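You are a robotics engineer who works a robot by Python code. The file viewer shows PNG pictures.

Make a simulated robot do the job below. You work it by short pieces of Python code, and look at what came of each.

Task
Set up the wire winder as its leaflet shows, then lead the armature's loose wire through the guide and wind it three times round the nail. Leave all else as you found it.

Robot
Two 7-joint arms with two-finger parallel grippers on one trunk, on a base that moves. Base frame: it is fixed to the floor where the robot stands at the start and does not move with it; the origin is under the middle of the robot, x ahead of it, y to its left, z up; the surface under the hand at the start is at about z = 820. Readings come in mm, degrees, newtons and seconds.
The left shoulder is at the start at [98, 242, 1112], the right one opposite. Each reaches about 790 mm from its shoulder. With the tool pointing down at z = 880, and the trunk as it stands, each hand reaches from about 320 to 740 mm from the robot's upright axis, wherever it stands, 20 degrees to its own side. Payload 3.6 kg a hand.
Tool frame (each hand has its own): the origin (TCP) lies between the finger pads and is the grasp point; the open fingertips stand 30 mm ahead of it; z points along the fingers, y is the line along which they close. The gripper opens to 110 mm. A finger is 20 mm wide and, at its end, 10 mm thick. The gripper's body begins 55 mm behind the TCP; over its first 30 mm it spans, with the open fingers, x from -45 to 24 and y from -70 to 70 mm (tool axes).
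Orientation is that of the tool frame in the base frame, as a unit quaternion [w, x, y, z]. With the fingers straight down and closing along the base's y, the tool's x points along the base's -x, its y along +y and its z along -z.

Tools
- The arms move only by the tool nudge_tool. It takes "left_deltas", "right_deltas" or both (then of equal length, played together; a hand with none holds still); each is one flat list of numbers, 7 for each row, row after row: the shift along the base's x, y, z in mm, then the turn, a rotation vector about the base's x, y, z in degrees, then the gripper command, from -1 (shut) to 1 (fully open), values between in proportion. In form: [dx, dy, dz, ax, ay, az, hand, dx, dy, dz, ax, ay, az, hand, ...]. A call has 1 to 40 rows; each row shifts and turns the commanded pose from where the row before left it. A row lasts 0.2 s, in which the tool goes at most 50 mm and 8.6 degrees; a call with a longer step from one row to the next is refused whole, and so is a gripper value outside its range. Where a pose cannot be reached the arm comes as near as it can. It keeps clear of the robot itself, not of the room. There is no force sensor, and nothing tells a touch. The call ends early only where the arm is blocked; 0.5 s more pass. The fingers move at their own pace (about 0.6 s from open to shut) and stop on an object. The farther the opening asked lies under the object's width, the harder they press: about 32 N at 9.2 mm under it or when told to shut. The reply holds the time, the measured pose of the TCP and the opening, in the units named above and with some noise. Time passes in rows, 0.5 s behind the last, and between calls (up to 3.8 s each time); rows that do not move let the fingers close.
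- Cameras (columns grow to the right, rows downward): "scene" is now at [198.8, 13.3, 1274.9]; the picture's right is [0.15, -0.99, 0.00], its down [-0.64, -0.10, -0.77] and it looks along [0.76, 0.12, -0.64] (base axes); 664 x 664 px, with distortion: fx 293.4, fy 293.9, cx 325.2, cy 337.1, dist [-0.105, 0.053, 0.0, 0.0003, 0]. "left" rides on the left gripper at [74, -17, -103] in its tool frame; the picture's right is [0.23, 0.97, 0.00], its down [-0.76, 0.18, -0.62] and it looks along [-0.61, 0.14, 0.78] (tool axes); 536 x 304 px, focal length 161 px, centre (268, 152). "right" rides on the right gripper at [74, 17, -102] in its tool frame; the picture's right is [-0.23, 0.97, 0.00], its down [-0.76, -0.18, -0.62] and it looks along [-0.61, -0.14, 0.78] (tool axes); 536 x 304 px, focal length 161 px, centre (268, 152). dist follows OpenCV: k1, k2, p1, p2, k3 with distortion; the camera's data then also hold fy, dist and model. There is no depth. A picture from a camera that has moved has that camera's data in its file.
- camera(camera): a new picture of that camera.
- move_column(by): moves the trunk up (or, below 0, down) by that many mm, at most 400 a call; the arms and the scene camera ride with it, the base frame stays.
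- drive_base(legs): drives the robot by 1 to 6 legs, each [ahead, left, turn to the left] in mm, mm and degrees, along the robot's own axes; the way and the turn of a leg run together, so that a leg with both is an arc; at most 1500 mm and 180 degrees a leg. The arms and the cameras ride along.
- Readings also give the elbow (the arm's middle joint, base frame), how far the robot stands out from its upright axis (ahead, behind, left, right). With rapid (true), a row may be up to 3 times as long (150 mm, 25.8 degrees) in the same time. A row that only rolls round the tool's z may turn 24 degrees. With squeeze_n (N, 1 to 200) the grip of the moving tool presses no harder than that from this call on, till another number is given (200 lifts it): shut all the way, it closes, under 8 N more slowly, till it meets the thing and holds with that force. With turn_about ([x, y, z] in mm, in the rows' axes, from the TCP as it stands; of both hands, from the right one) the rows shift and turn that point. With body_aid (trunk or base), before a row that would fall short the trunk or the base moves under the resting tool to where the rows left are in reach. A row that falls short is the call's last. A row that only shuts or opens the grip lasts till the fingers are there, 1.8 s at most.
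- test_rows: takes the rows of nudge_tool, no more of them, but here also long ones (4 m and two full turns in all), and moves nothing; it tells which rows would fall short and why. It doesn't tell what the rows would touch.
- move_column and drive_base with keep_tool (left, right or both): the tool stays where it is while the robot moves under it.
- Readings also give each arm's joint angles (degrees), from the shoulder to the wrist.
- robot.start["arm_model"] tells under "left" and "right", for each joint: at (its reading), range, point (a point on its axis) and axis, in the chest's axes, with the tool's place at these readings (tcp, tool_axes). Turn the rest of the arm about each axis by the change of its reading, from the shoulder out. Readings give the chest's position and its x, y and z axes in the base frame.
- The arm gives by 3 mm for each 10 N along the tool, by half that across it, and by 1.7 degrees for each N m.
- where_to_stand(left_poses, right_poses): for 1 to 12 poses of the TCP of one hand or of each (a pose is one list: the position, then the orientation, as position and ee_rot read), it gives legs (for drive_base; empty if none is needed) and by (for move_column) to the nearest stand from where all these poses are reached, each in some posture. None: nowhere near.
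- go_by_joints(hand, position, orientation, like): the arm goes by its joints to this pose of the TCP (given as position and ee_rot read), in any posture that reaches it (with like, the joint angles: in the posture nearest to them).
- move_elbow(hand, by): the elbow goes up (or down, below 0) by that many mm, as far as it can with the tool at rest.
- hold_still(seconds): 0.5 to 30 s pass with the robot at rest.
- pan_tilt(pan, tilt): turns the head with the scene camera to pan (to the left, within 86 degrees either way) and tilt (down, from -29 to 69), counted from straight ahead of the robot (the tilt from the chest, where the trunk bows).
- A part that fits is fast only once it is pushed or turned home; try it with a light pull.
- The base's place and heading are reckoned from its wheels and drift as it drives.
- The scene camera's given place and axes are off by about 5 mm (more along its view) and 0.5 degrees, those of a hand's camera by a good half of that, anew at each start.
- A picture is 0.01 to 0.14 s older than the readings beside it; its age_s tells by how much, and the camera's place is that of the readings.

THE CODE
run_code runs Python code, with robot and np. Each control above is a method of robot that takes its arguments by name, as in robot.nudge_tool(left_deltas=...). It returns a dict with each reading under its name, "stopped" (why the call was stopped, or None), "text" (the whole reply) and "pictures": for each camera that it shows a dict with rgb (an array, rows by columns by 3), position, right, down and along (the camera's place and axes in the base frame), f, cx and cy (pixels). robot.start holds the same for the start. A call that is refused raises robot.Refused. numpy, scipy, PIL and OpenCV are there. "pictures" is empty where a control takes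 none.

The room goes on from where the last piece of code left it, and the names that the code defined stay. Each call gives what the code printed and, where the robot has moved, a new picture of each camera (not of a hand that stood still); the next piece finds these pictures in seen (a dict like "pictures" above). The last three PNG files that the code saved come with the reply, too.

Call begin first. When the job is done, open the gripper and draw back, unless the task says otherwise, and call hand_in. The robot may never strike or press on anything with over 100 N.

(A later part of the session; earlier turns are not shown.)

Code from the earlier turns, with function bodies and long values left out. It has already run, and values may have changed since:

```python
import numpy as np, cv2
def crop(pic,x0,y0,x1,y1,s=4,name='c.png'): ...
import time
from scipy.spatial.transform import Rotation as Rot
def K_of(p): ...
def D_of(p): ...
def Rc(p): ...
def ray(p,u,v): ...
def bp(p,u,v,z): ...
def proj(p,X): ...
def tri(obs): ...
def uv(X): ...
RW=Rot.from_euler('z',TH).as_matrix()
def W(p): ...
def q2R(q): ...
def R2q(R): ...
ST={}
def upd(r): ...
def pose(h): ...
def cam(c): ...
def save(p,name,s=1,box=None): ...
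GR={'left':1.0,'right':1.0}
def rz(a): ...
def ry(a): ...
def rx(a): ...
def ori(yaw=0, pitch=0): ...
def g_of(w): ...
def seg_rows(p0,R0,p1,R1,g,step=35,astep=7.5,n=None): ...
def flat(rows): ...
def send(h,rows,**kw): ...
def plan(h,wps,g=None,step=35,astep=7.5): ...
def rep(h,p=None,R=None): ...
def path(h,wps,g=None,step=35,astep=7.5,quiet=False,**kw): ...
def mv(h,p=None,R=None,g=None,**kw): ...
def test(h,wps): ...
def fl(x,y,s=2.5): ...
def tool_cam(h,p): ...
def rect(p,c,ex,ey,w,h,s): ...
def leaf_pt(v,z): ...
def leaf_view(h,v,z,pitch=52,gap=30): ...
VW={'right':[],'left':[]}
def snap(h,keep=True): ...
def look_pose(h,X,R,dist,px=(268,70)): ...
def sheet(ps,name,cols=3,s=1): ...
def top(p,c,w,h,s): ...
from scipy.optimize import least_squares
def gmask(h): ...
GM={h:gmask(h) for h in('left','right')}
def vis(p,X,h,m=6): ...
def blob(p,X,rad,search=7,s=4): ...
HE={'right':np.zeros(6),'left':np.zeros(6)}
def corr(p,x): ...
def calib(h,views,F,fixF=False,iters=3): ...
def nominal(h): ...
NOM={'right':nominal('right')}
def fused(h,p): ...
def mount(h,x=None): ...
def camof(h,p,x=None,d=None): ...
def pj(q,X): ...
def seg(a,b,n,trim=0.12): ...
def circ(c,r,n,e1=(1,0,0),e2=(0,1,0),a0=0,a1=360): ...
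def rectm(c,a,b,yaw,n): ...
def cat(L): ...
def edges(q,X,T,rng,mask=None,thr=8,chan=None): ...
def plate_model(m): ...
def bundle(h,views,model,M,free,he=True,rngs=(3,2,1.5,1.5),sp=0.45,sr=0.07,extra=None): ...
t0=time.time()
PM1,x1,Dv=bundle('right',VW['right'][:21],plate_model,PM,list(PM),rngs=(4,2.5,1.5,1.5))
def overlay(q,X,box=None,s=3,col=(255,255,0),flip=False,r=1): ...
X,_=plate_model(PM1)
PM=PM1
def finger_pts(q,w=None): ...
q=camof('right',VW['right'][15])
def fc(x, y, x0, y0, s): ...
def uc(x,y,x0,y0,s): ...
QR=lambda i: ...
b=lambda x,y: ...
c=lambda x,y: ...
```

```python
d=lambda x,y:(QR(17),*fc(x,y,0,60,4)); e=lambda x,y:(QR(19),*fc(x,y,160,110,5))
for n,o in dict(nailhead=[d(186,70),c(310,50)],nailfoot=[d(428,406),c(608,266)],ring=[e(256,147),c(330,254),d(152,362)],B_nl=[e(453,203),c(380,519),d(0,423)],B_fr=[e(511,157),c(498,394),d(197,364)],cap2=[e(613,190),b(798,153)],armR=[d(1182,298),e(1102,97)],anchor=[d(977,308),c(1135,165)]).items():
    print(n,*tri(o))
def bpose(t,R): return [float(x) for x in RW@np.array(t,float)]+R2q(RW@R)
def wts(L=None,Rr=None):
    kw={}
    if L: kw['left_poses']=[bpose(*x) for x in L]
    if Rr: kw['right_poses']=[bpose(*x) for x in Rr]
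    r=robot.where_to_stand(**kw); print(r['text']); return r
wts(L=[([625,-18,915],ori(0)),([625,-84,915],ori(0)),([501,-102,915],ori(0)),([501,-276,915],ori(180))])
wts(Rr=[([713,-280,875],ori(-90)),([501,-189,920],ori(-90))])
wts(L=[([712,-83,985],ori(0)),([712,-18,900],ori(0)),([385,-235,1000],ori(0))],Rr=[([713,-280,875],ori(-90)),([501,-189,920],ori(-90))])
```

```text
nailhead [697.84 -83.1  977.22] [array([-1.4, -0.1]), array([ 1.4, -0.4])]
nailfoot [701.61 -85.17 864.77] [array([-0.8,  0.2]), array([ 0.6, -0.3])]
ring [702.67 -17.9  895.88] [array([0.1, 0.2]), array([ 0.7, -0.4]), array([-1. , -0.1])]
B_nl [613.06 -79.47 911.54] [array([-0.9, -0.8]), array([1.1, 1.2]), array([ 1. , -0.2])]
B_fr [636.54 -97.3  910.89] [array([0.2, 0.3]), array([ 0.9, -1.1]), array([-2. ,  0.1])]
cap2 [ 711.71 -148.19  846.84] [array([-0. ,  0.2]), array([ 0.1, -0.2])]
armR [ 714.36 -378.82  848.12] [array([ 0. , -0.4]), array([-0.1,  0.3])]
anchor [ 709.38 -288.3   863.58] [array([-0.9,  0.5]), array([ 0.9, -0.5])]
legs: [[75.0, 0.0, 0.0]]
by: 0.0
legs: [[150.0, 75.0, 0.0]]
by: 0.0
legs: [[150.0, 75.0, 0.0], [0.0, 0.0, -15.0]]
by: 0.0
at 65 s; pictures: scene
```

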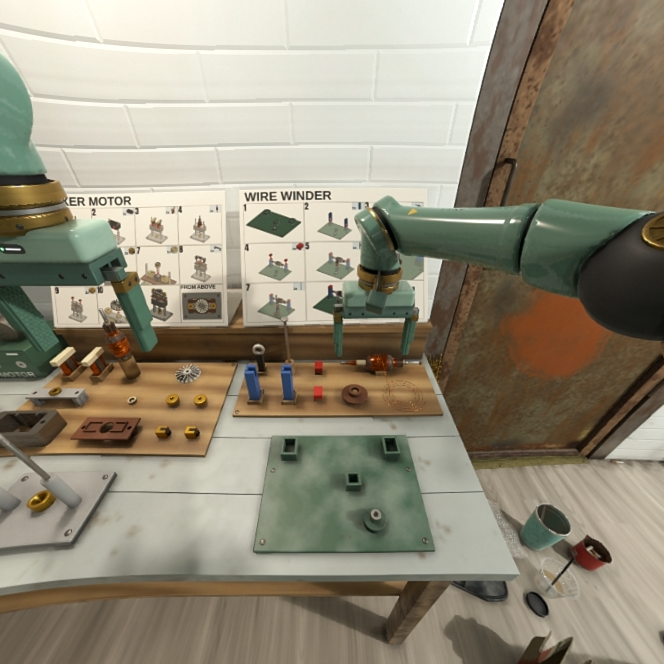

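```python
AM=robot.start['arm_model']
def chest():
    A=np.array(ST['chest axes'],float).T; u,s,vt=np.linalg.svd(A)
    return RW.T@np.array(ST['chest position'],float), RW.T@(u@vt)
def fk(h,q,ch=None,full=False):
    m=AM[h];R=np.eye(3);t=np.zeros(3);pts=[];axs=[]
    for i in range(7):
        a=np.array(m['axis'][i]);a=a/np.linalg.norm(a);p=np.array(m['point'][i])
        pts.append(R@p+t);axs.append(R@a)
        Ri=Rot.from_rotvec(a*np.radians(q[i]-m['at'][i])).as_matrix()
        t=t+R@(p-Ri@p);R=R@Ri
    T=np.array(m['tool_axes']).T;u,s,vt=np.linalg.svd(T);T=u@vt
    c,C=chest() if ch is None else ch
    out=(c+C@(R@np.array(m['tcp'])+t),C@R@T)
    return out+(c+np.array(pts)@C.T,np.array(axs)@C.T) if full else out
for h in('left','right'):
    t,R=fk(h,ST[h+'_joint angles']);tm,Rm=pose(h);print(h,t-tm,Rot.from_matrix(R@Rm.T).as_rotvec(degrees=True))
print(chest(),ST['robot x, y, heading'])
path('right',[([560,-300,1020],ori(-20,0)),([470,-420,1040],ori(-40,0))])
r=upd(robot.move_column(by=-100));print(r['text']);print(chest())
```

```text
left [-0.04  0.8   0.03] [-0.08 -0.21  0.11]
right [ 0.51 -0.77  0.16] [ 0.1  -0.   -0.04]
(array([  77.54, -171.16, 1117.4 ]), array([[ 0.98,  0.  ,  0.22],
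       [-0.  ,  1.  , -0.  ],
       [-0.22, -0.  ,  0.98]])) [61.1, -158.2, 21.6]
right at [ 469.4 -421.  1040.8] w=110.2 err [-0.6 -1.   0.8] rot [ 0.3 -0.4 -0. ] j [147.0, 48.0, -124.4, 110.3, -93.2, 97.9, -118.4]
clock: 68.6
left_position: [389.5, 252.1, 1022.8]
left_ee_rot: [0.001, -0.184, 0.983, -0.001]
left_grip_width: 110.2
left_joint angles: [169.5, 52.8, -123.4, 114.4, 164.0, -113.6, 89.6]
left_elbow: [129.5, 379.3, 1177.0]
right_position: [591.1, -217.6, 940.0]
right_ee_rot: [0.003, 0.16, 0.987, 0.005]
right_grip_width: 110.2
right_joint angles: [138.9, 57.3, -100.4, 120.0, -108.3, 115.6, -116.5]
right_elbow: [530.5, -501.1, 1097.0]
trunk travel left (down, up): [-129.0, 634.0]
robot x, y, heading: [61.1, -158.3, 21.6]
stands out: [526.0, 303.0, 551.0, 556.0]
chest position: [174.7, -113.7, 1016.2]
chest axes: [[0.876, 0.3423, -0.3397], [-0.364, 0.9314, -0.0001], [0.3164, 0.1237, 0.9405]]
head pan, tilt: [0.0, 35.1]
(array([ 120.58, -170.03, 1016.2 ]), array([[ 0.94,  0.  ,  0.34],
       [-0.  ,  1.  , -0.  ],
       [-0.34, -0.  ,  0.94]]))
at 69 s; pictures: scene, right, left
```

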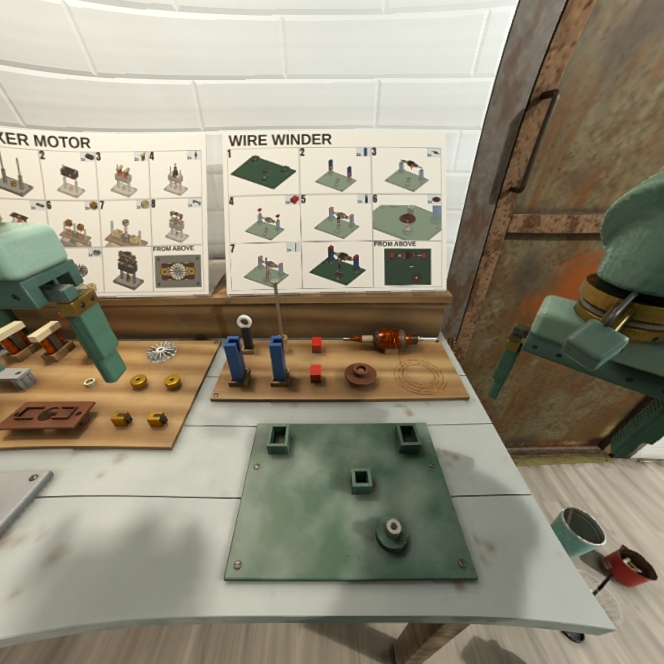

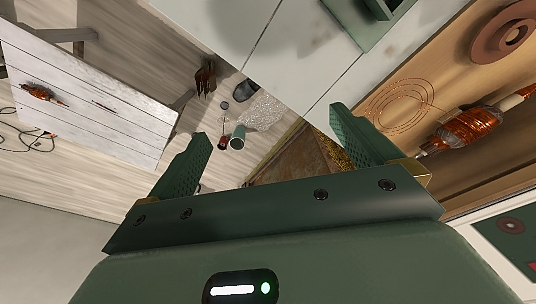

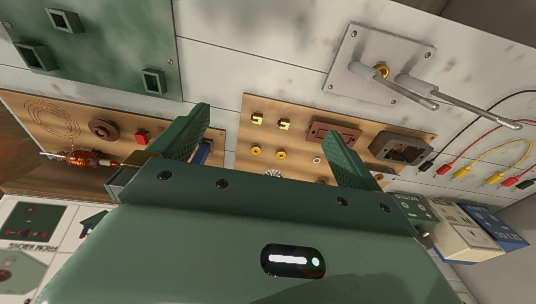

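```python
def _axang(a,th):
    K=np.array([[0,-a[2],a[1]],[a[2],0,-a[0]],[-a[1],a[0],0]]);return np.eye(3)+np.sin(th)*K+(1-np.cos(th))*K@K
_M={}
for h in('left','right'):
    m=AM[h];ax=np.array(m['axis']);ax/=np.linalg.norm(ax,axis=1,keepdims=True)
    T=np.array(m['tool_axes']).T;u,s,vt=np.linalg.svd(T)
    _M[h]=(ax,np.array(m['point']),np.array(m['at']),np.array(m['tcp']),u@vt,np.array(m['range']))
def fkf(h,q,ch):
    ax,pt,at,tcp,T,rg=_M[h];R=ch[1];t=ch[0];P=np.zeros((7,3));A=np.zeros((7,3))
    for i in range(7):
        P[i]=R@pt[i]+t;A[i]=R@ax[i];Ri=_axang(ax[i],np.radians(q[i]-at[i]));t=t+R@(pt[i]-Ri@pt[i]);R=R@Ri
    return R@tcp+t,R@T,P,A
def ik(h,t,R,q0,ch=None,it=60,center=0.15):
    ch=chest() if ch is None else ch;rg=_M[h][5];q=np.array(q0,float);t=np.array(t,float)
    mid=rg.mean(1);half=(rg[:,1]-rg[:,0])/2
    for k in range(it):
        p,Q,P,A=fkf(h,q,ch);e=np.concatenate([(t-p)/200,Rot.from_matrix(R@Q.T).as_rotvec()])
        J=np.vstack([np.cross(A,p-P).T/200,A.T]);Ji=J.T@np.linalg.inv(J@J.T+1e-3*np.eye(6))
        x=(q-mid)/half;g=-center*x**7*(k<it-12)
        dq=Ji@e+(np.eye(7)-Ji@J)@g;dq*=min(1,0.4/(np.abs(dq).max()+1e-9))
        q=np.clip(q+np.degrees(dq),rg[:,0],rg[:,1])
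    p,Q,P,A=fkf(h,q,ch);err=np.linalg.norm(t-p)+200*np.linalg.norm(Rot.from_matrix(R@Q.T).as_rotvec())
    return q,err,np.minimum(q-rg[:,0],rg[:,1]-q).min(),P[3]
def postures(h,t,R,ch=None,n=30,show=True):
    rg=_M[h][5];rng=np.random.default_rng(0);out=[]
    for i in range(n):
        q,err,mar,el=ik(h,t,R,rng.uniform(rg[:,0]*.9,rg[:,1]*.9),ch,center=0.5)
        if err<1 and not any(np.abs(q-o[0]).max()<25 for o in out): out.append((q,mar,el))
    out.sort(key=lambda o:-o[1])
    if show:
        for q,mar,el in out[:6]: print('   ',q.round(0),'margin',round(mar),'elbow',el.round(0))
    return out
ch=chest()
for du in (0,60):
    c2=(ch[0]+[du,0,0],ch[1]);print('== du',du)
    for h,t,R in [('left',[625,-84,915],ori(0)),('left',[501,-276,915],ori(180)),('left',[703,-84,985],ori(0)),('right',[713,-280,875],ori(-90)),('right',[625,-84,915],ori(0))]:
        print(h,t);postures(h,t,R,c2,16)
```

```text
== du 0
left [625, -84, 915]
    [ 120.   17.  -88.   73.  139. -120.   97.] margin 25 elbow [ 442.  136. 1064.]
    [ 131.   16. -107.   73. -100.  104. -160.] margin 12 elbow [ 430.  130. 1113.]
left [501, -276, 915]
    [ 121.   -7.  -85.   76.  140. -118.  -57.] margin 16 elbow [ 440.    5. 1070.]
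    [ 129.   -7.  -96.   76. -103.  106.   48.] margin 16 elbow [ 430.    5. 1108.]
left [703, -84, 985]
right [713, -280, 875]
    [ 119.    2. -104.   32. -110.  111.  -97.] margin 25 elbow [ 448. -395. 1053.]
    [ 100.  -12.   -7.   32.  127.  146. -134.] margin 11 elbow [ 443. -347.  984.]
right [625, -84, 915]
    [ 125.  -20. -105.   30. -103.  114. -169.] margin 3 elbow [ 414. -280. 1078.]
== du 60
left [625, -84, 915]
    [ 132.   23. -104.   91. -102.  103. -147.] margin 25 elbow [ 479.  166. 1117.]
left [501, -276, 915]
    [ 130.   -5.  -93.   89. -102.  103.   61.] margin 18 elbow [ 489.   13. 1116.]
    [ 123.   -5.  -86.   89.  141. -113.  -48.] margin 18 elbow [ 499.   13. 1084.]
left [703, -84, 985]
    [ 127.   12.  -87.   59.  148. -131.   96.] margin 16 elbow [ 498.  106. 1101.]
right [713, -280, 875]
    [ 123.   16. -103.   66. -108.  105.  -76.] margin 39 elbow [ 498. -474. 1073.]
    [  94.    8.  -46.   66.  161.  164. -122.] margin 0 elbow [ 503. -438.  944.]
right [625, -84, 915]
    [ 129.   -9. -101.   61. -100.  106. -147.] margin 14 elbow [ 487. -339. 1105.]
at 69 s; pictures: none, as the robot has not moved
```

```python
test('right',[([420,-520,950],ori(-120,0)),([380,-540,950],ori(-235,0))])
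path('right',[([420,-520,950],ori(-120,0)),([380,-540,950],ori(-235,0))])
p=snap('right',False);save(p['rgb'][::-1,::-1].copy(),'a.png',2.5)
```

```text
every row is in reach
right at [ 380.3 -540.4  948. ] w=110.2 err [ 0.3 -0.4 -2. ] rot [ 0.1 -0.6  0. ] j [132.4, 86.6, -83.9, 131.2, -124.6, 141.6, 47.9]
at 74 s; pictures: scene, right, a.png
```

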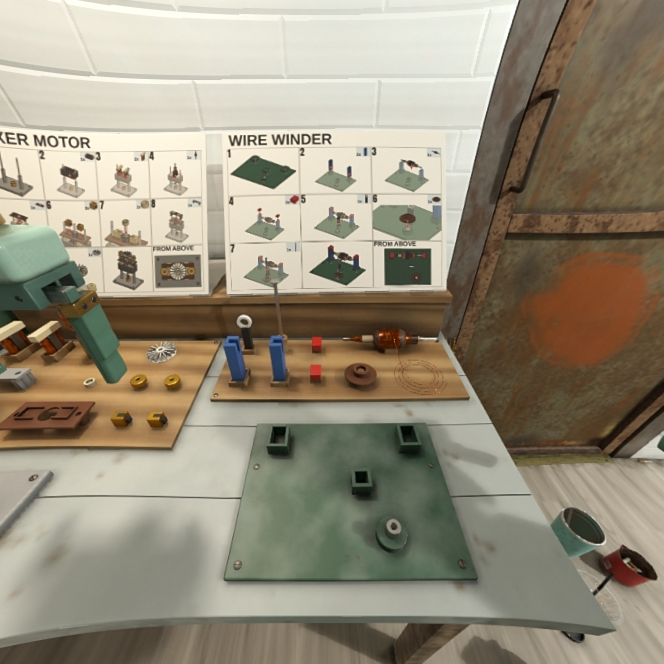

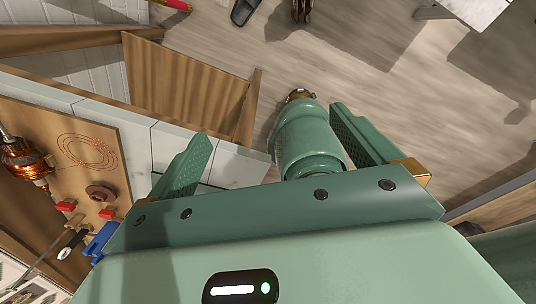

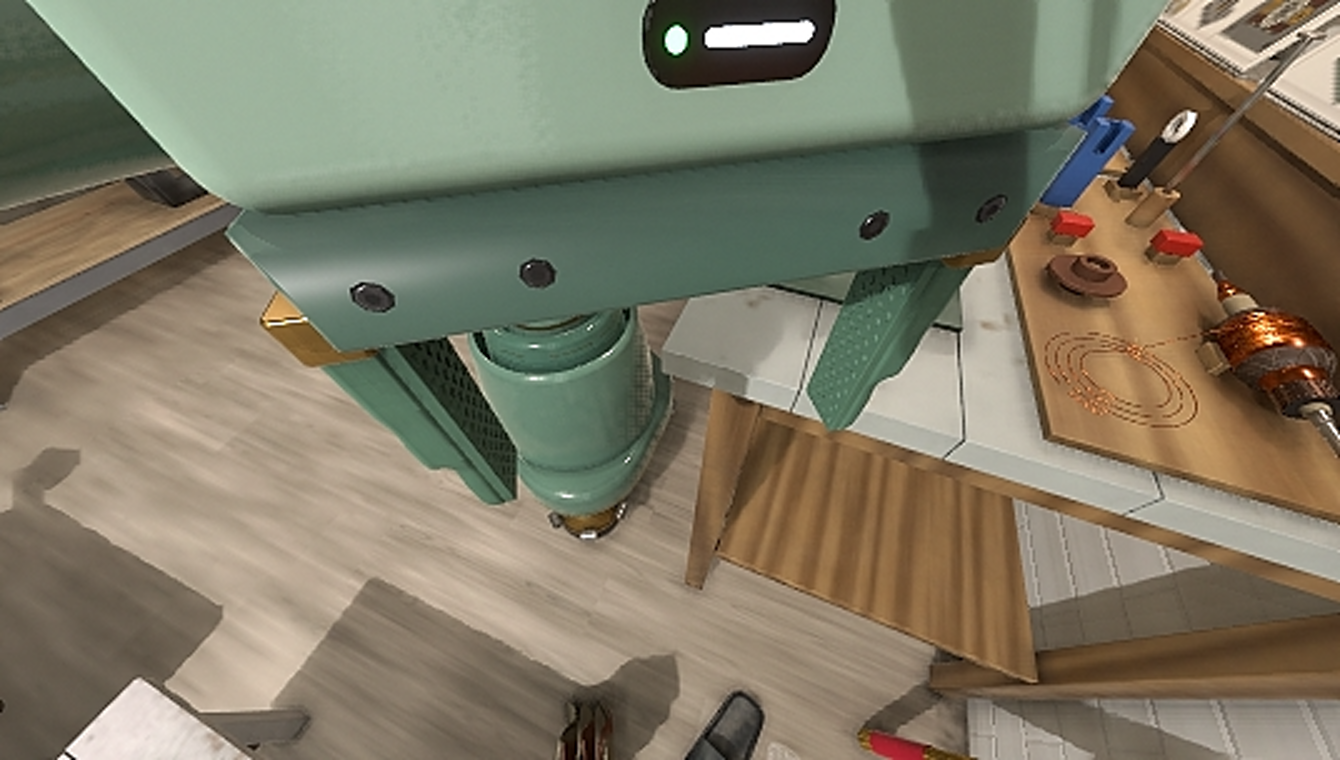

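```python
q=camof('right',p)
print('leg',bp(q,*fl(695,586),0))
for z in (50,150,250): print(z,'base front',bp(q,*fl(674,405),z),'wheel',bp(q,*fl(625,512),z),'shelf',bp(q,*fl(720,555),z))
print('table corner',bp(q,*fl(662,356),820))
for z in (400,600): print('column',bp(q,*fl(640,330),z))
q=QR(13);print('chest silhouette ray',[ (bp(q,135,120,z)).round(0) for z in (1000,900,800,700)])
```

```text
leg [ 391.2  -394.24    0.  ]
50 base front [168.5   36.49  50.  ] wheel [ 173.24 -311.87   50.  ] shelf [ 424.27 -320.45   50.  ]
150 base front [192.24 -28.34 150.  ] wheel [ 196.5  -341.75  150.  ] shelf [ 422.35 -349.47  150.  ]
250 base front [215.97 -93.18 250.  ] wheel [ 219.76 -371.64  250.  ] shelf [ 420.42 -378.49  250.  ]
table corner [ 326.59 -424.49  820.  ]
column [104.89 -27.36 400.  ]
column [ 197.72 -207.46  600.  ]
chest silhouette ray [array([ 384., -203., 1000.]), array([ 288., -206.,  900.]), array([ 191., -208.,  800.]), array([  95., -210.,  700.])]
at 74 s; pictures: none, as the robot has not moved
```

```python
path('right',[([350,-520,900],ori(-262,25))])
p=snap('right',False);q=camof('right',p)
X=cat([seg([u,-171,700],[u,-171,1000],30,0) for u in (200,250,300)])[0]
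save(overlay(q,X,None,2.5,flip=True),'a.png');print(q['position'])
```

```text
right at [ 351.2 -520.2  901.7] w=110.2 err [ 1.2 -0.2  1.7] rot [-0.   0.4 -0. ] j [125.6, 100.1, -89.5, 131.9, -95.8, 113.5, 80.7]
[ 347.86 -627.33  961.17]
at 76 s; pictures: scene, right, a.png
```

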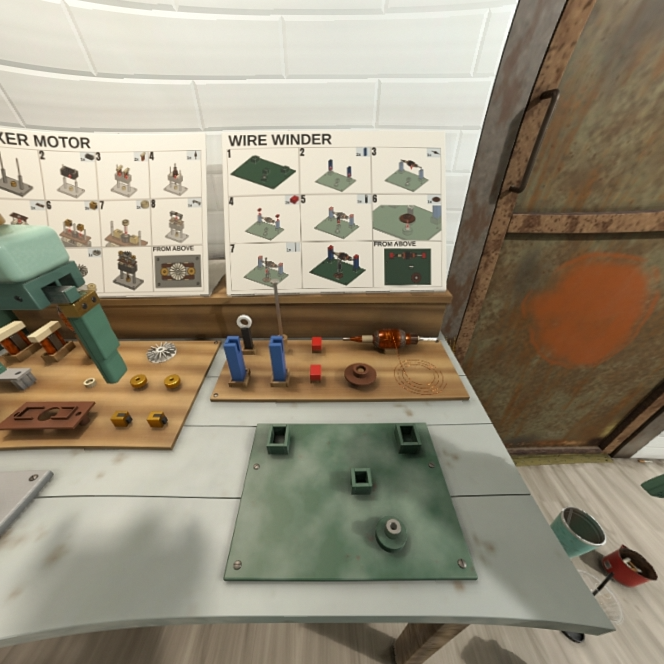

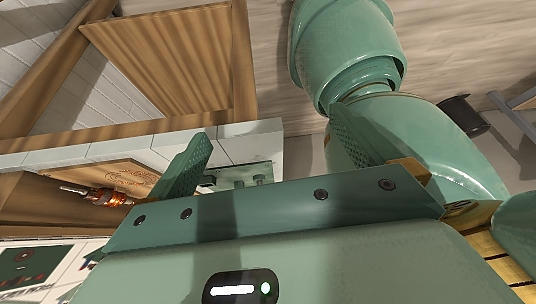

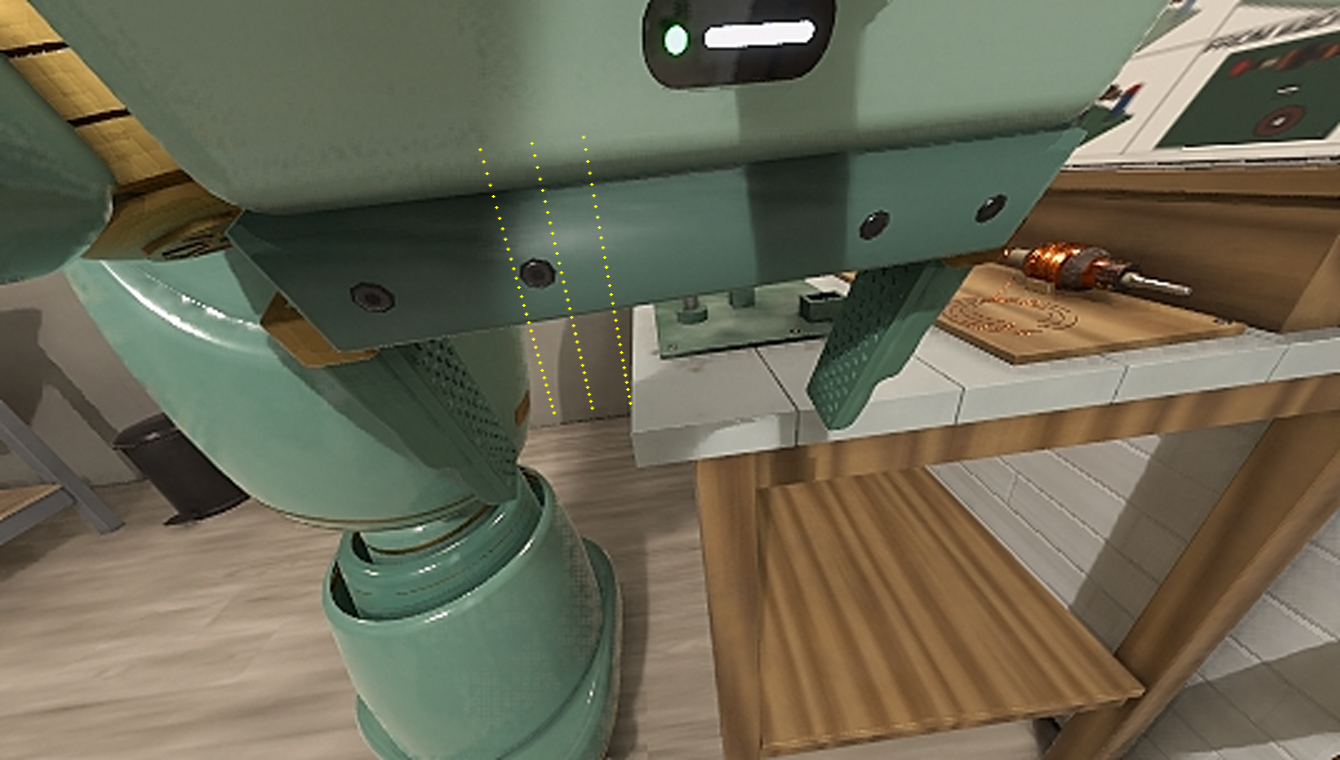

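```python
OW=np.zeros(3)
def W(p):
    q=dict(p)
    for k in ('right','down','along'): q[k]=RW.T@np.array(p[k],float)
    q['position']=RW.T@(np.array(p['position'],float)-OW)
    return q
def pose(h): return RW.T@(np.array(ST[h+'_position'],float)-OW), RW.T@q2R(ST[h+'_ee_rot'])
def chest():
    A=np.array(ST['chest axes'],float).T; u,s,vt=np.linalg.svd(A)
    return RW.T@(np.array(ST['chest position'],float)-OW), RW.T@(u@vt)
def bpose(t,R): return [float(x) for x in RW@np.array(t,float)+OW]+R2q(RW@R)
path('right',[([400,-520,960],ori(-180,0)),([430,-450,1000],ori(-60,0))])
r=upd(robot.drive_base(legs=[[65,0,0]]));print(r['text'])
```

```text
right at [ 429.5 -450.2 1001.9] w=110.2 err [-0.5 -0.2  1.9] rot [-0.   0.2  0.5] j [140.4, 63.1, -89.9, 121.3, -112.8, 134.4, -108.6]
clock: 84.0
left_position: [452.2, 274.5, 1021.7]
left_ee_rot: [0.001, -0.184, 0.983, -0.001]
left_grip_width: 110.2
left_joint angles: [168.0, 52.8, -123.6, 114.6, 162.6, -112.5, 89.0]
left_elbow: [190.4, 403.5, 1182.8]
right_position: [624.6, -236.3, 1000.4]
right_ee_rot: [-0.001, 0.327, 0.945, -0.002]
right_grip_width: 110.2
right_joint angles: [140.3, 63.2, -89.8, 121.5, -112.8, 134.4, -108.3]
right_elbow: [569.5, -506.6, 1099.8]
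trunk travel left (down, up): [-135.0, 628.0]
robot x, y, heading: [121.8, -132.2, 21.2]
stands out: [510.0, 317.0, 551.0, 571.0]
chest position: [234.9, -91.8, 1021.1]
chest axes: [[0.8786, 0.3424, -0.333], [-0.3631, 0.9318, 0.0002], [0.3103, 0.1207, 0.9429]]
head pan, tilt: [0.0, 35.1]
at 84 s; pictures: scene, right, left
```

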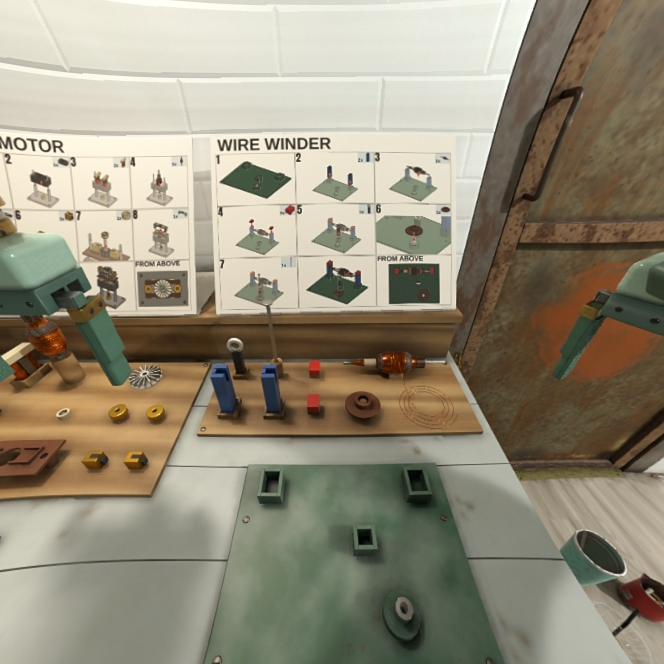

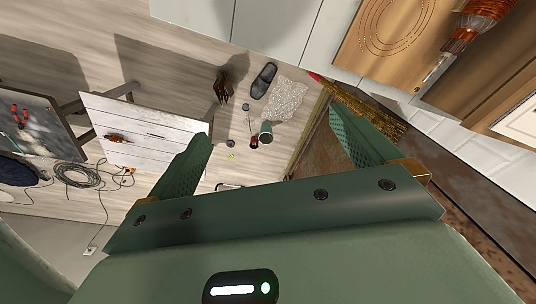

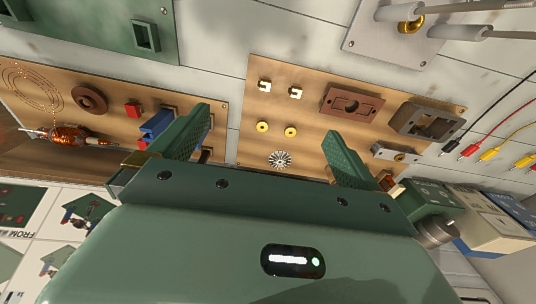

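```python
def register(h,views,model=None,M=None,rngs=(6,3,1.5,1.5),apply=True,sp=0.45,sr=0.07):
    global RW,OW
    model=model or plate_model;M=M or PM
    X,T=model(M);C0=np.array([441.,-189,826]);g=np.zeros(3);Dv=np.zeros((len(views),6))
    def tf(g): return (X-C0)@rz(g[2]).T+C0+[g[0],g[1],0]
    for rng in rngs:
        E=[edges(camof(h,p,None,Dv[i]),tf(g),T,rng,GM[h]) for i,p in enumerate(views)]
        def res(z):
            D=z[3:].reshape(-1,6);Y=tf(z[:3])
            r=np.concatenate([(((pj(camof(h,p,None,D[i]),Y)-E[i][0])*E[i][1]).sum(1))[E[i][2]]/0.5 for i,p in enumerate(views)])
            r=np.sign(r)*np.sqrt(2*(np.sqrt(1+r*r)-1))
            return np.concatenate([r,(D/[sp,sp,sp,sr,sr,sr]).ravel()])
        s=least_squares(res,np.concatenate([g,Dv.ravel()]),max_nfev=10);g=s.x[:3];Dv=s.x[3:].reshape(-1,6)
    print('reg',g,'rms',np.sqrt(np.mean(s.fun**2))*.5);print(Dv)
    if apply:
        # old W point = Rg (Xnew-C0)+C0+g
        Rg=rz(g[2]);OW=OW+RW@(C0+[g[0],g[1],0]-Rg@C0);RW=RW@Rg
        for p in views:
            f=lambda P:Rg.T@(P-C0-[g[0],g[1],0])+C0
            p['position']=f(p['position']);p['tool']=(f(p['tool'][0]),Rg.T@p['tool'][1]);p.pop('fz',None)
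            for k in('right','down','along'):p[k]=Rg.T@p[k]
    return g
vs=[]
for t,yaw,pit in [([500,-250,980],-60,0),([500,-200,950],-20,0),([490,-190,940],-90,0),([470,-200,960],-40,-5),([520,-210,930],-10,-5)]:
    mv('right',t,ori(yaw,pit));vs.append(snap('right'))
g=register('right',vs)
X,_=plate_model(PM)
sheet([overlay(camof('right',p),X,(0,0,536,200),1.4) for p in vs],'a.png',2)
```

```text
right at [ 500.1 -252.5  980.5] w=110.2 err [ 0.1 -2.5  0.5] rot [-0.3  0.2  0.2] j [128.9, 27.6, -80.9, 114.4, -108.9, 122.9, -73.0]
right at [ 500.2 -198.5  949.2] w=110.2 err [ 0.2  1.5 -0.8] rot [ 0.6  0.3 -0.1] j [127.4, 18.8, -84.9, 110.9, -107.7, 114.2, -104.3]
right at [ 489.9 -190.1  941.7] w=110.2 err [-0.1 -0.1  1.7] rot [-0.4  0.2 -0.3] j [122.2, 16.2, -79.8, 112.0, -115.1, 121.6, -33.9]
right at [ 469.1 -199.5  960.3] w=110.2 err [-0.9  0.5  0.3] rot [ 0.1 -0.1  0.1] j [124.0, 20.0, -78.4, 115.1, -106.1, 116.6, -81.0]
right at [ 520.4 -209.5  929.6] w=110.2 err [ 0.4  0.5 -0.4] rot [ 0.1  0.2 -0.2] j [124.7, 20.9, -87.7, 107.1, -106.0, 113.0, -120.0]
reg [-0.32  0.61  0.16] rms 0.2639569226657506
[[-0.08  0.98  0.24  0.03  0.02  0.01]
 [-0.06 -0.67  1.07 -0.03  0.01 -0.14]
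 [-0.09  0.37  0.13  0.01 -0.01  0.05]
 [ 0.06  0.1  -0.03  0.02 -0.    0.01]
 [ 0.18 -0.79 -0.61 -0.02 -0.02  0.07]]
at 93 s; pictures: scene, right, a.png
```

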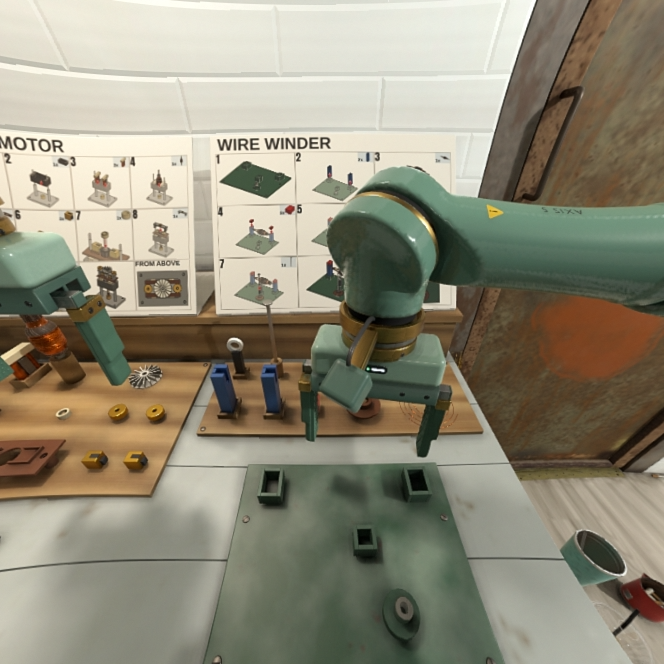

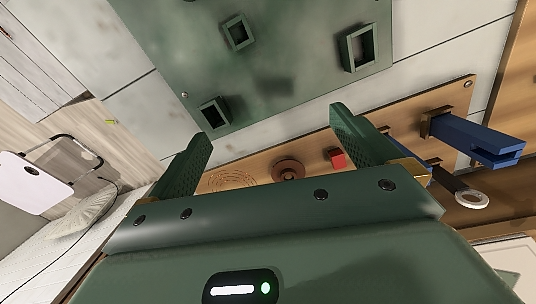

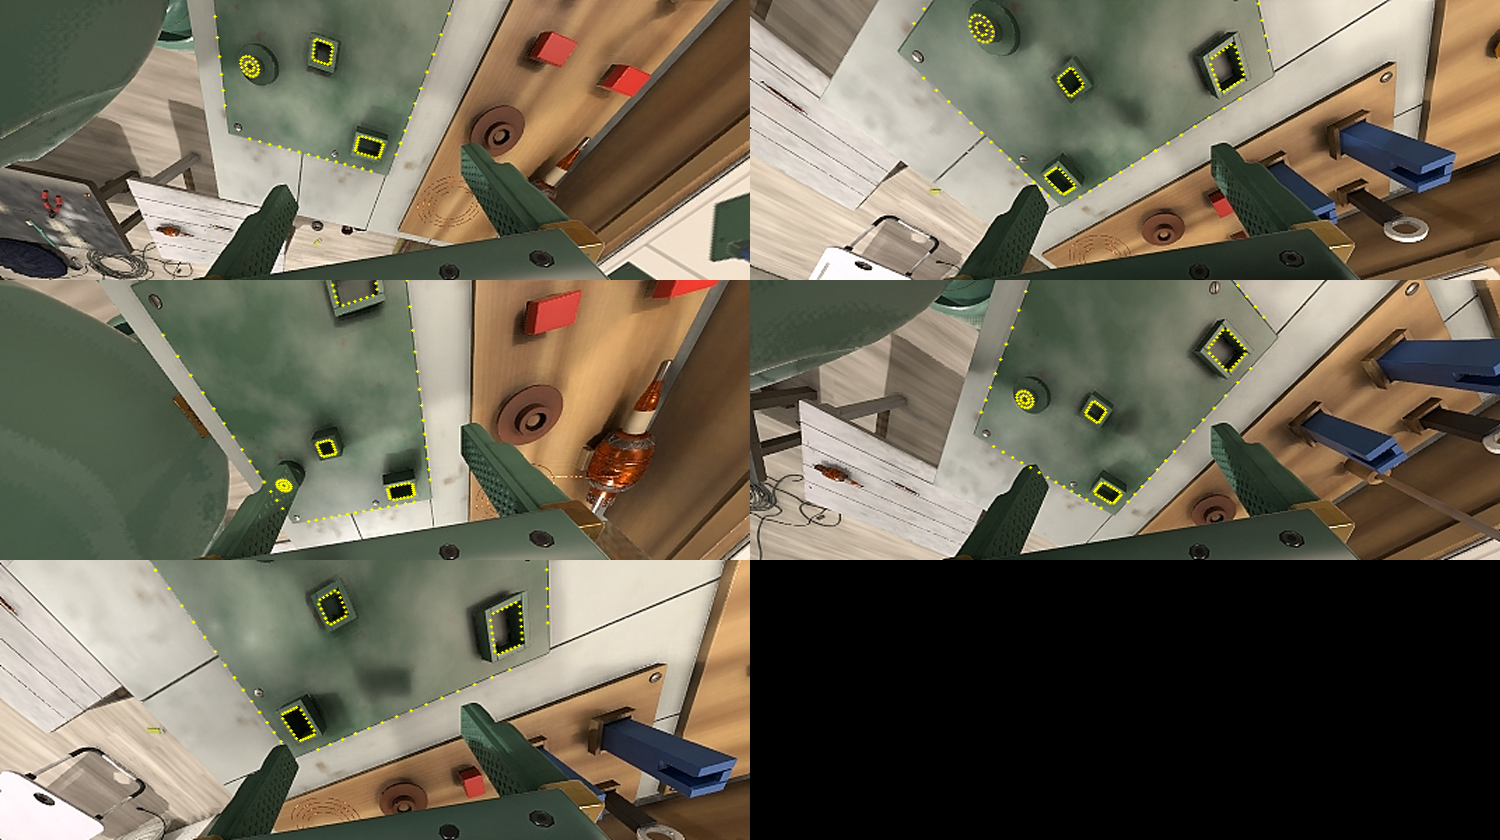

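```python
PARK_R=([500,-450,1020],ori(-60,0))
path('right',[([500,-300,1000],None),PARK_R])
for t,yaw,pit in [([500,-120,980],0,0),([500,-170,950],60,0),([480,-170,950],120,0),([480,-150,940],180,0),([500,-120,900],0,25)]:
    print(t,yaw,pit);postures('left',t,ori(yaw,pit),None,14)
test('left',[([500,-60,1000],ori(0,0)),([500,-120,980],ori(0,0)),([500,-170,950],ori(60,0)),([480,-170,950],ori(120,0)),([480,-150,950],ori(180,0))])
```

```text
right at [ 499.6 -452.3 1021.4] w=110.2 err [-0.4 -2.3  1.4] rot [ 0.2 -0.2  0.1] j [144.7, 61.5, -91.4, 117.9, -112.3, 137.0, -111.4]
[500, -120, 980] 0 0
    [ 137.   24.  -90.  112.  -98.  111. -127.] margin 32 elbow [ 469.  167. 1150.]
    [ 138.   24.  -90.  112.  154. -111.  124.] margin 10 elbow [ 467.  167. 1152.]
[500, -170, 950] 60 0
    [ 134.   15.  -90.  108. -100.  107.  -61.] margin 36 elbow [ 488.  119. 1136.]
    [ 154.   11. -111.  108.  154.  -83.  165.] margin 7 elbow [ 436.  101. 1220.]
[480, -170, 950] 120 0
    [ 133.   15.  -89.  111. -100.  107.    3.] margin 33 elbow [ 488.  119. 1136.]
    [ 107.    8.  -63.  111. -149.  156.  -22.] margin 8 elbow [ 518.   86. 1011.]
[480, -150, 940] 180 0
    [ 132.   19.  -90.  115. -101.  107.   63.] margin 29 elbow [ 487.  139. 1129.]
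    [ 132.   19.  -89.  115.  147. -107.  -49.] margin 17 elbow [ 488.  139. 1126.]
[500, -120, 900] 0 25
    [ 138.   21. -101.  133. -124.   97.  -97.] margin 11 elbow [ 473.  154. 1150.]
left hand would fall short: row 4, 5 (row 4: joint 5, 7 at its end (1 is at the shoulder); short by 13.0 mm and 37.0 degrees; another posture of the arm reaches the last pose; with body_aid the robot looks for a place from which the rows are in reach)
at 96 s; pictures: scene, right
```

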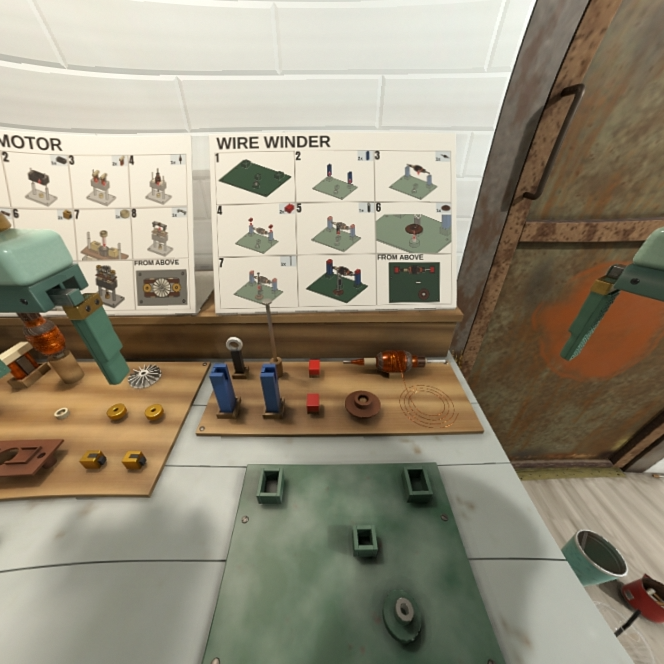

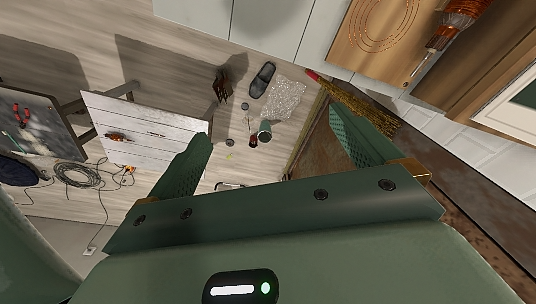

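```python
def gbj(h,t,R,like=None):
    b=bpose(t,R);kw={} if like is None else dict(like=[float(x) for x in like])
    r=upd(robot.go_by_joints(hand=h,position=b[:3],orientation=b[3:],**kw))
    if r['stopped']: print('STOPPED',r['stopped'])
    rep(h,np.array(t,float),R);return r
mv('left',[520,40,1100],ori(0,0))
o=postures('left',[520,40,1100],ori(40,0),None,20)
```

```text
left at [ 524.1   83.6 1029.6] w=110.2 err [  4.1  43.6 -70.4] rot [-0.1 -0.1 -0.6] j [169.4, 51.1, -124.5, 113.5, 164.0, -112.0, 88.3]
    [ 155.   45.  -96.  103. -105.  138. -129.] margin 15 elbow [ 378.  269. 1184.]
    [ -11.  138.   65.  103.  -88.  123. -128.] margin 9 elbow [ 342.  259. 1224.]
at 97 s; pictures: scene, left
```

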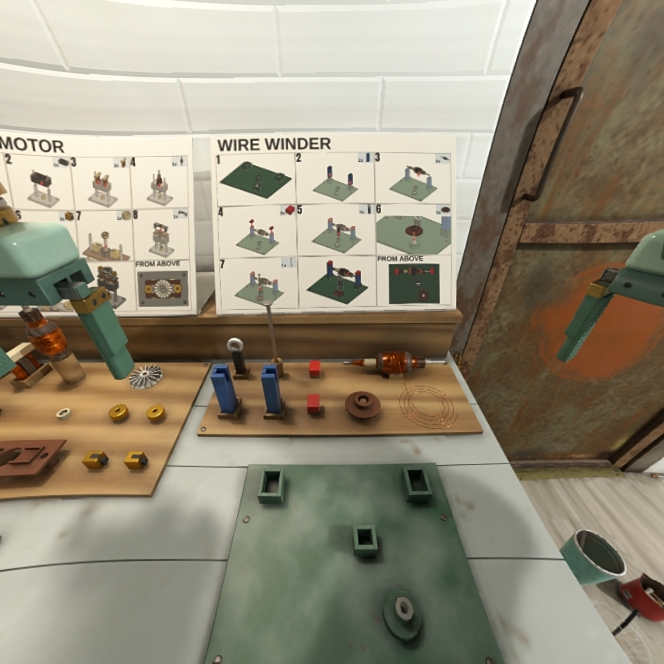

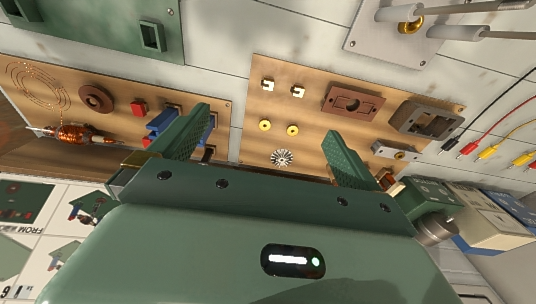

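```python
wps=[([520,-100,1010],ori(0,0)),([520,-140,1110],ori(0,0))]
test('left',wps)
path('left',wps)
o=postures('left',[500,-100,1110],ori(20,0),None,20)
```

```text
left hand would fall short: row 2 (row 2: joint 5 at its end (1 is at the shoulder); short by 72.0 mm and 0.0 degrees; another posture of the arm reaches the last pose; with body_aid the robot looks for a place from which the rows are in reach)
left at [ 519.  -114.  1041.5] w=110.2 err [ -1.   26.  -68.5] rot [ 0.1 -0.2  0. ] j [143.8, 23.3, -90.4, 102.3, 163.6, -118.1, 121.1]
    [ 150.   24.  -87.   96.  -97.  130. -128.] margin 20 elbow [ 427.  167. 1214.]
at 99 s; pictures: scene, left
```

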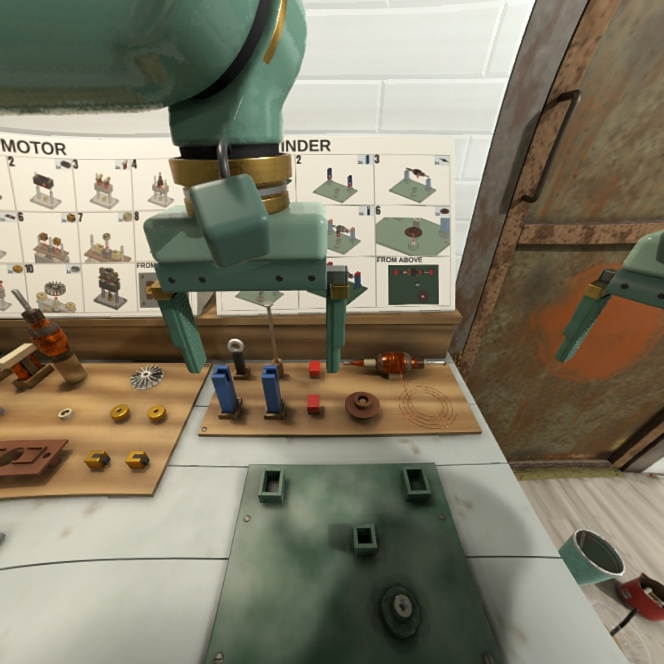

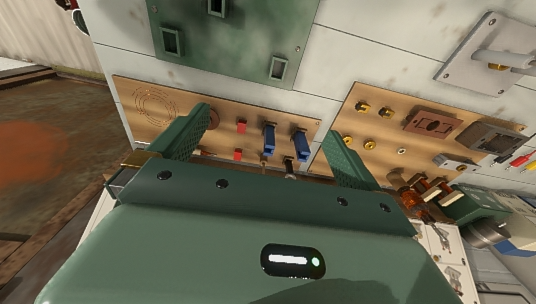

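```python
r=upd(robot.move_column(by=100));rep('left');rep('right')
o=postures('left',[500,-110,1140],ori(10,0),None,20)
q0=np.array(ST['left_joint angles']);ch=chest()
cand=[x for x in o if x[0][4]<0 and x[0][0]>90][0][0]
for s in np.linspace(0,1,9):
    p_,Q,P_,A=fkf('left',q0+(cand-q0)*s,ch);print(p_.round(0),Q[:,2].round(2))
```

```text
left at [ 519.6 -114.5 1141.4] w=110.2 j [144.3, 19.6, -104.4, 93.7, 163.4, -108.6, 104.1]
right at [ 501.2 -451.3 1118.3] w=110.2 j [135.3, 57.0, -94.8, 109.7, -114.1, 133.2, -114.4]
    [ 138.   23.  -94.   98.  -95.  117. -133.] margin 32 elbow [ 408.  161. 1289.]
    [ 138.   23.  -94.   98.  163. -116.  125.] margin 1 elbow [ 407.  161. 1290.]
[ 519. -115. 1141.] [ 0.01  0.   -1.  ]
[ 596. -162. 1165.] [ 0.43 -0.25 -0.87]
[ 642. -214. 1233.] [ 0.68 -0.52 -0.51]
[ 624. -265. 1307.] [ 0.6  -0.79 -0.12]
[ 553. -298. 1336.] [ 0.24 -0.97  0.03]
[ 477. -298. 1299.] [-0.15 -0.98 -0.16]
[ 444. -258. 1224.] [-0.32 -0.77 -0.56]
[ 461. -188. 1161.] [-0.21 -0.4  -0.89]
[ 500. -110. 1140.] [ 0.  0. -1.]
at 100 s; pictures: scene, right, left
```

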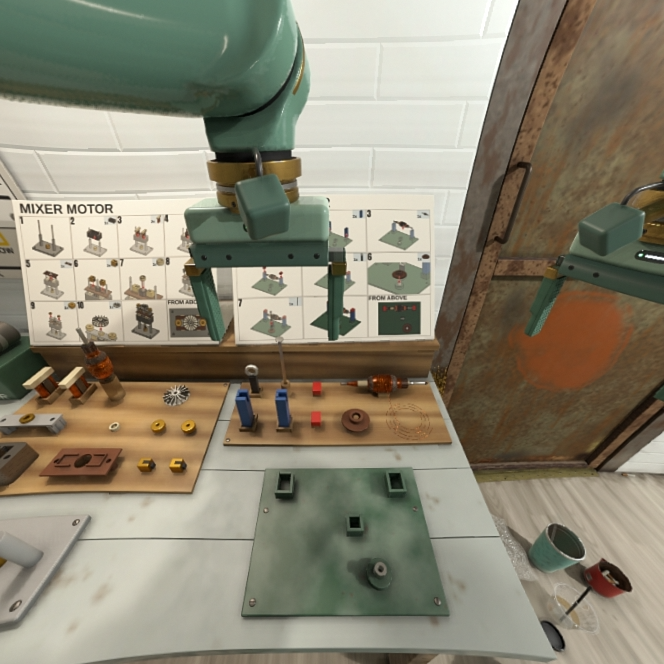

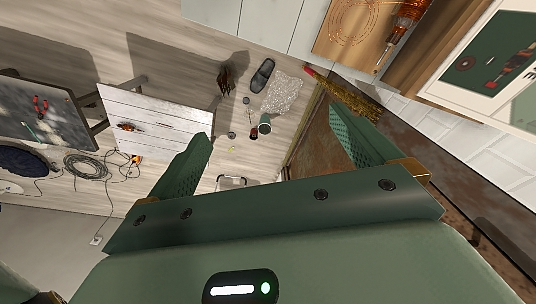

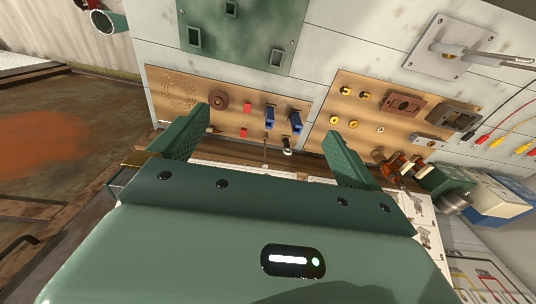

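```python
mv('right',[480,-560,1060])
try:
    gbj('left',[500,-110,1140],ori(10,0),cand)
except robot.Refused as e: print('refused',e)
```

```text
right at [ 480.4 -557.4 1061.7] w=110.2 err [0.4 2.6 1.7] rot [0.3 0.2 0. ] j [135.9, 75.7, -102.8, 113.6, -122.9, 132.3, -130.2]
left at [ 500.9 -111.6 1139.8] w=110.2 err [ 0.9 -1.6 -0.2] rot [0.1 0.3 0.3] j [138.5, 22.5, -94.9, 97.6, -94.5, 116.4, -133.0]
at 108 s; pictures: scene, right, left
```

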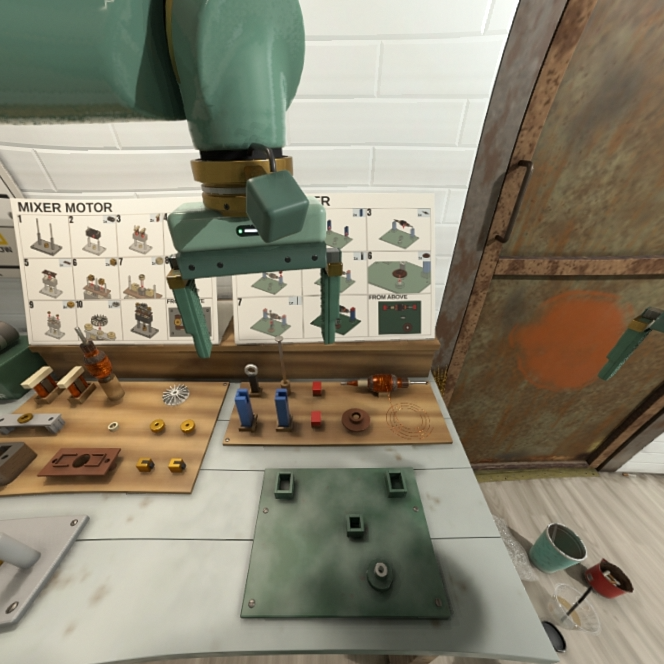

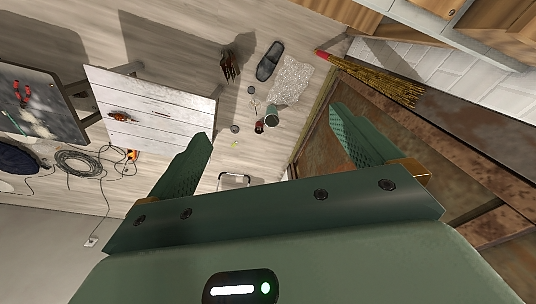

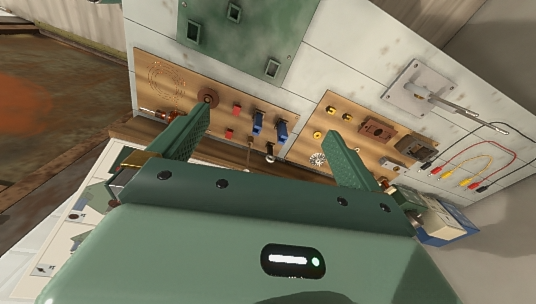

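```python
r=upd(robot.move_column(by=-80));rep('left');rep('right')
CMD={}
def sync(h): CMD[h]=pose(h)
sync('left');sync('right')
def plan(h,wps,g=None,step=35,astep=7.5):
    p0,R0=CMD[h]; rows=[]
    if g is None: g=GR[h]
    for w in wps:
        p1=p0 if w[0] is None else np.array(w[0],float); R1=R0 if w[1] is None else w[1]
        rows+=seg_rows(p0,R0,p1,R1,g,step,astep); p0,R0=p1,R1
    return rows,p0,R0
def path(h,wps,g=None,step=35,astep=7.5,quiet=False,**kw):
    if g is not None: GR[h]=g
    rows,p,R=plan(h,wps,GR[h],step,astep)
    r=send(h,rows,**kw); CMD[h]=(p,R)
    if not quiet: rep(h,p,R)
    extra=[l for l in r['text'].split('\n') if l.split(':')[0] not in r]
    if extra: print('TEXT',extra)
    if r['stopped'] or any('short' in l for l in extra): sync(h); print('resynced')
    return r
def snap(h,keep=True):
    p=cam(h); p['tool']=pose(h); p['w']=ST[h+'_grip_width']; p['cmd']=CMD[h]; p['q']=list(ST[h+'_joint angles']); p['ch']=chest()
    if keep: VW[h].append(p)
    return p
for t,yaw,pit in [([480,-190,1060],10,0),([480,-180,960],0,0),([500,-150,930],30,-10),([480,-190,950],60,0),([470,-200,950],95,10),([480,-200,950],130,0),([470,-190,960],180,0),([440,-190,940],200,-15),([480,-220,930],230,0),([500,-120,940],120,-15),([470,-250,910],60,20),([460,-110,900],0,20)]:
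    mv('left',t,ori(yaw,pit));p=snap('left')
sheet([p['rgb'][:200] for p in VW['left']],'a.png',3)
```

```text
left at [ 497.8 -108.8 1061.3] w=110.2 j [142.9, 24.2, -90.3, 104.4, -94.5, 117.3, -126.8]
right at [ 476.9 -560.2  983.5] w=110.2 j [118.5, 80.7, -74.2, 120.3, -132.8, 145.5, -136.0]
left at [ 480.9 -190.5 1058.8] w=110.2 err [ 0.9 -0.5 -1.2] rot [ 0.   0.  -0.2] j [141.9, 10.5, -87.6, 97.1, -93.6, 115.1, -119.4]
left at [ 481.6 -180.1  959. ] w=110.2 err [ 1.6 -0.1 -1. ] rot [ 0.1 -0.2 -0.6] j [131.3, 13.0, -92.3, 109.0, -99.8, 103.5, -117.8]
left at [ 504.  -151.7  929.6] w=110.2 err [ 4.  -1.7 -0.4] rot [-0.1 -0.2 -0.1] j [123.1, 21.0, -92.2, 107.8, -98.0, 101.4, -95.3]
left at [ 483.3 -190.7  949.1] w=110.2 err [ 3.3 -0.7 -0.9] rot [ 0.3 -0.  -0.4] j [128.2, 10.8, -91.0, 107.5, -103.2, 105.4, -57.1]
left at [ 472.6 -200.9  947.9] w=110.2 err [ 2.6 -0.9 -2.1] rot [ 0.3  0.  -0.2] j [130.4, 2.8, -93.1, 101.3, -104.2, 115.1, -26.2]
left at [ 483.2 -201.1  948.5] w=110.2 err [ 3.2 -1.1 -1.5] rot [-0.   0.2 -0.4] j [123.6, 9.1, -86.1, 106.0, -109.6, 111.8, 11.3]
left at [ 473.5 -192.4  957.5] w=110.2 err [ 3.5 -2.4 -2.5] rot [ 0.2  0.4 -0.7] j [121.1, 10.2, -81.6, 108.6, -113.5, 117.8, 60.5]
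left at [ 441.1 -191.   937.6] w=110.2 err [ 1.1 -1.  -2.4] rot [-0.   0.1 -0.2] j [123.6, 4.7, -84.6, 119.7, -125.8, 122.1, 93.0]
left at [ 483.1 -221.3  927.9] w=110.2 err [ 3.1 -1.3 -2.1] rot [-0.2  0.3 -0.2] j [112.7, 4.5, -79.4, 103.6, -125.0, 123.2, 107.7]
left at [ 503.8 -121.   938.7] w=110.2 err [ 3.8 -1.  -1.3] rot [ 0.4  0.1 -0.6] j [120.3, 31.9, -85.1, 124.1, -112.6, 97.6, 3.6]
left at [ 472.3 -251.5  909.5] w=110.2 err [ 2.3 -1.5 -0.5] rot [ 0.5 -0.1 -0.6] j [135.4, -13.2, -102.1, 93.8, -105.8, 110.4, -55.2]
left at [ 464.4 -111.4  899.1] w=110.2 err [ 4.4 -1.4 -0.9] rot [ 0.2 -0.3 -0.4] j [138.2, 20.3, -106.8, 136.8, -118.7, 88.2, -90.4]
at 130 s; pictures: scene, right, left, a.png
```

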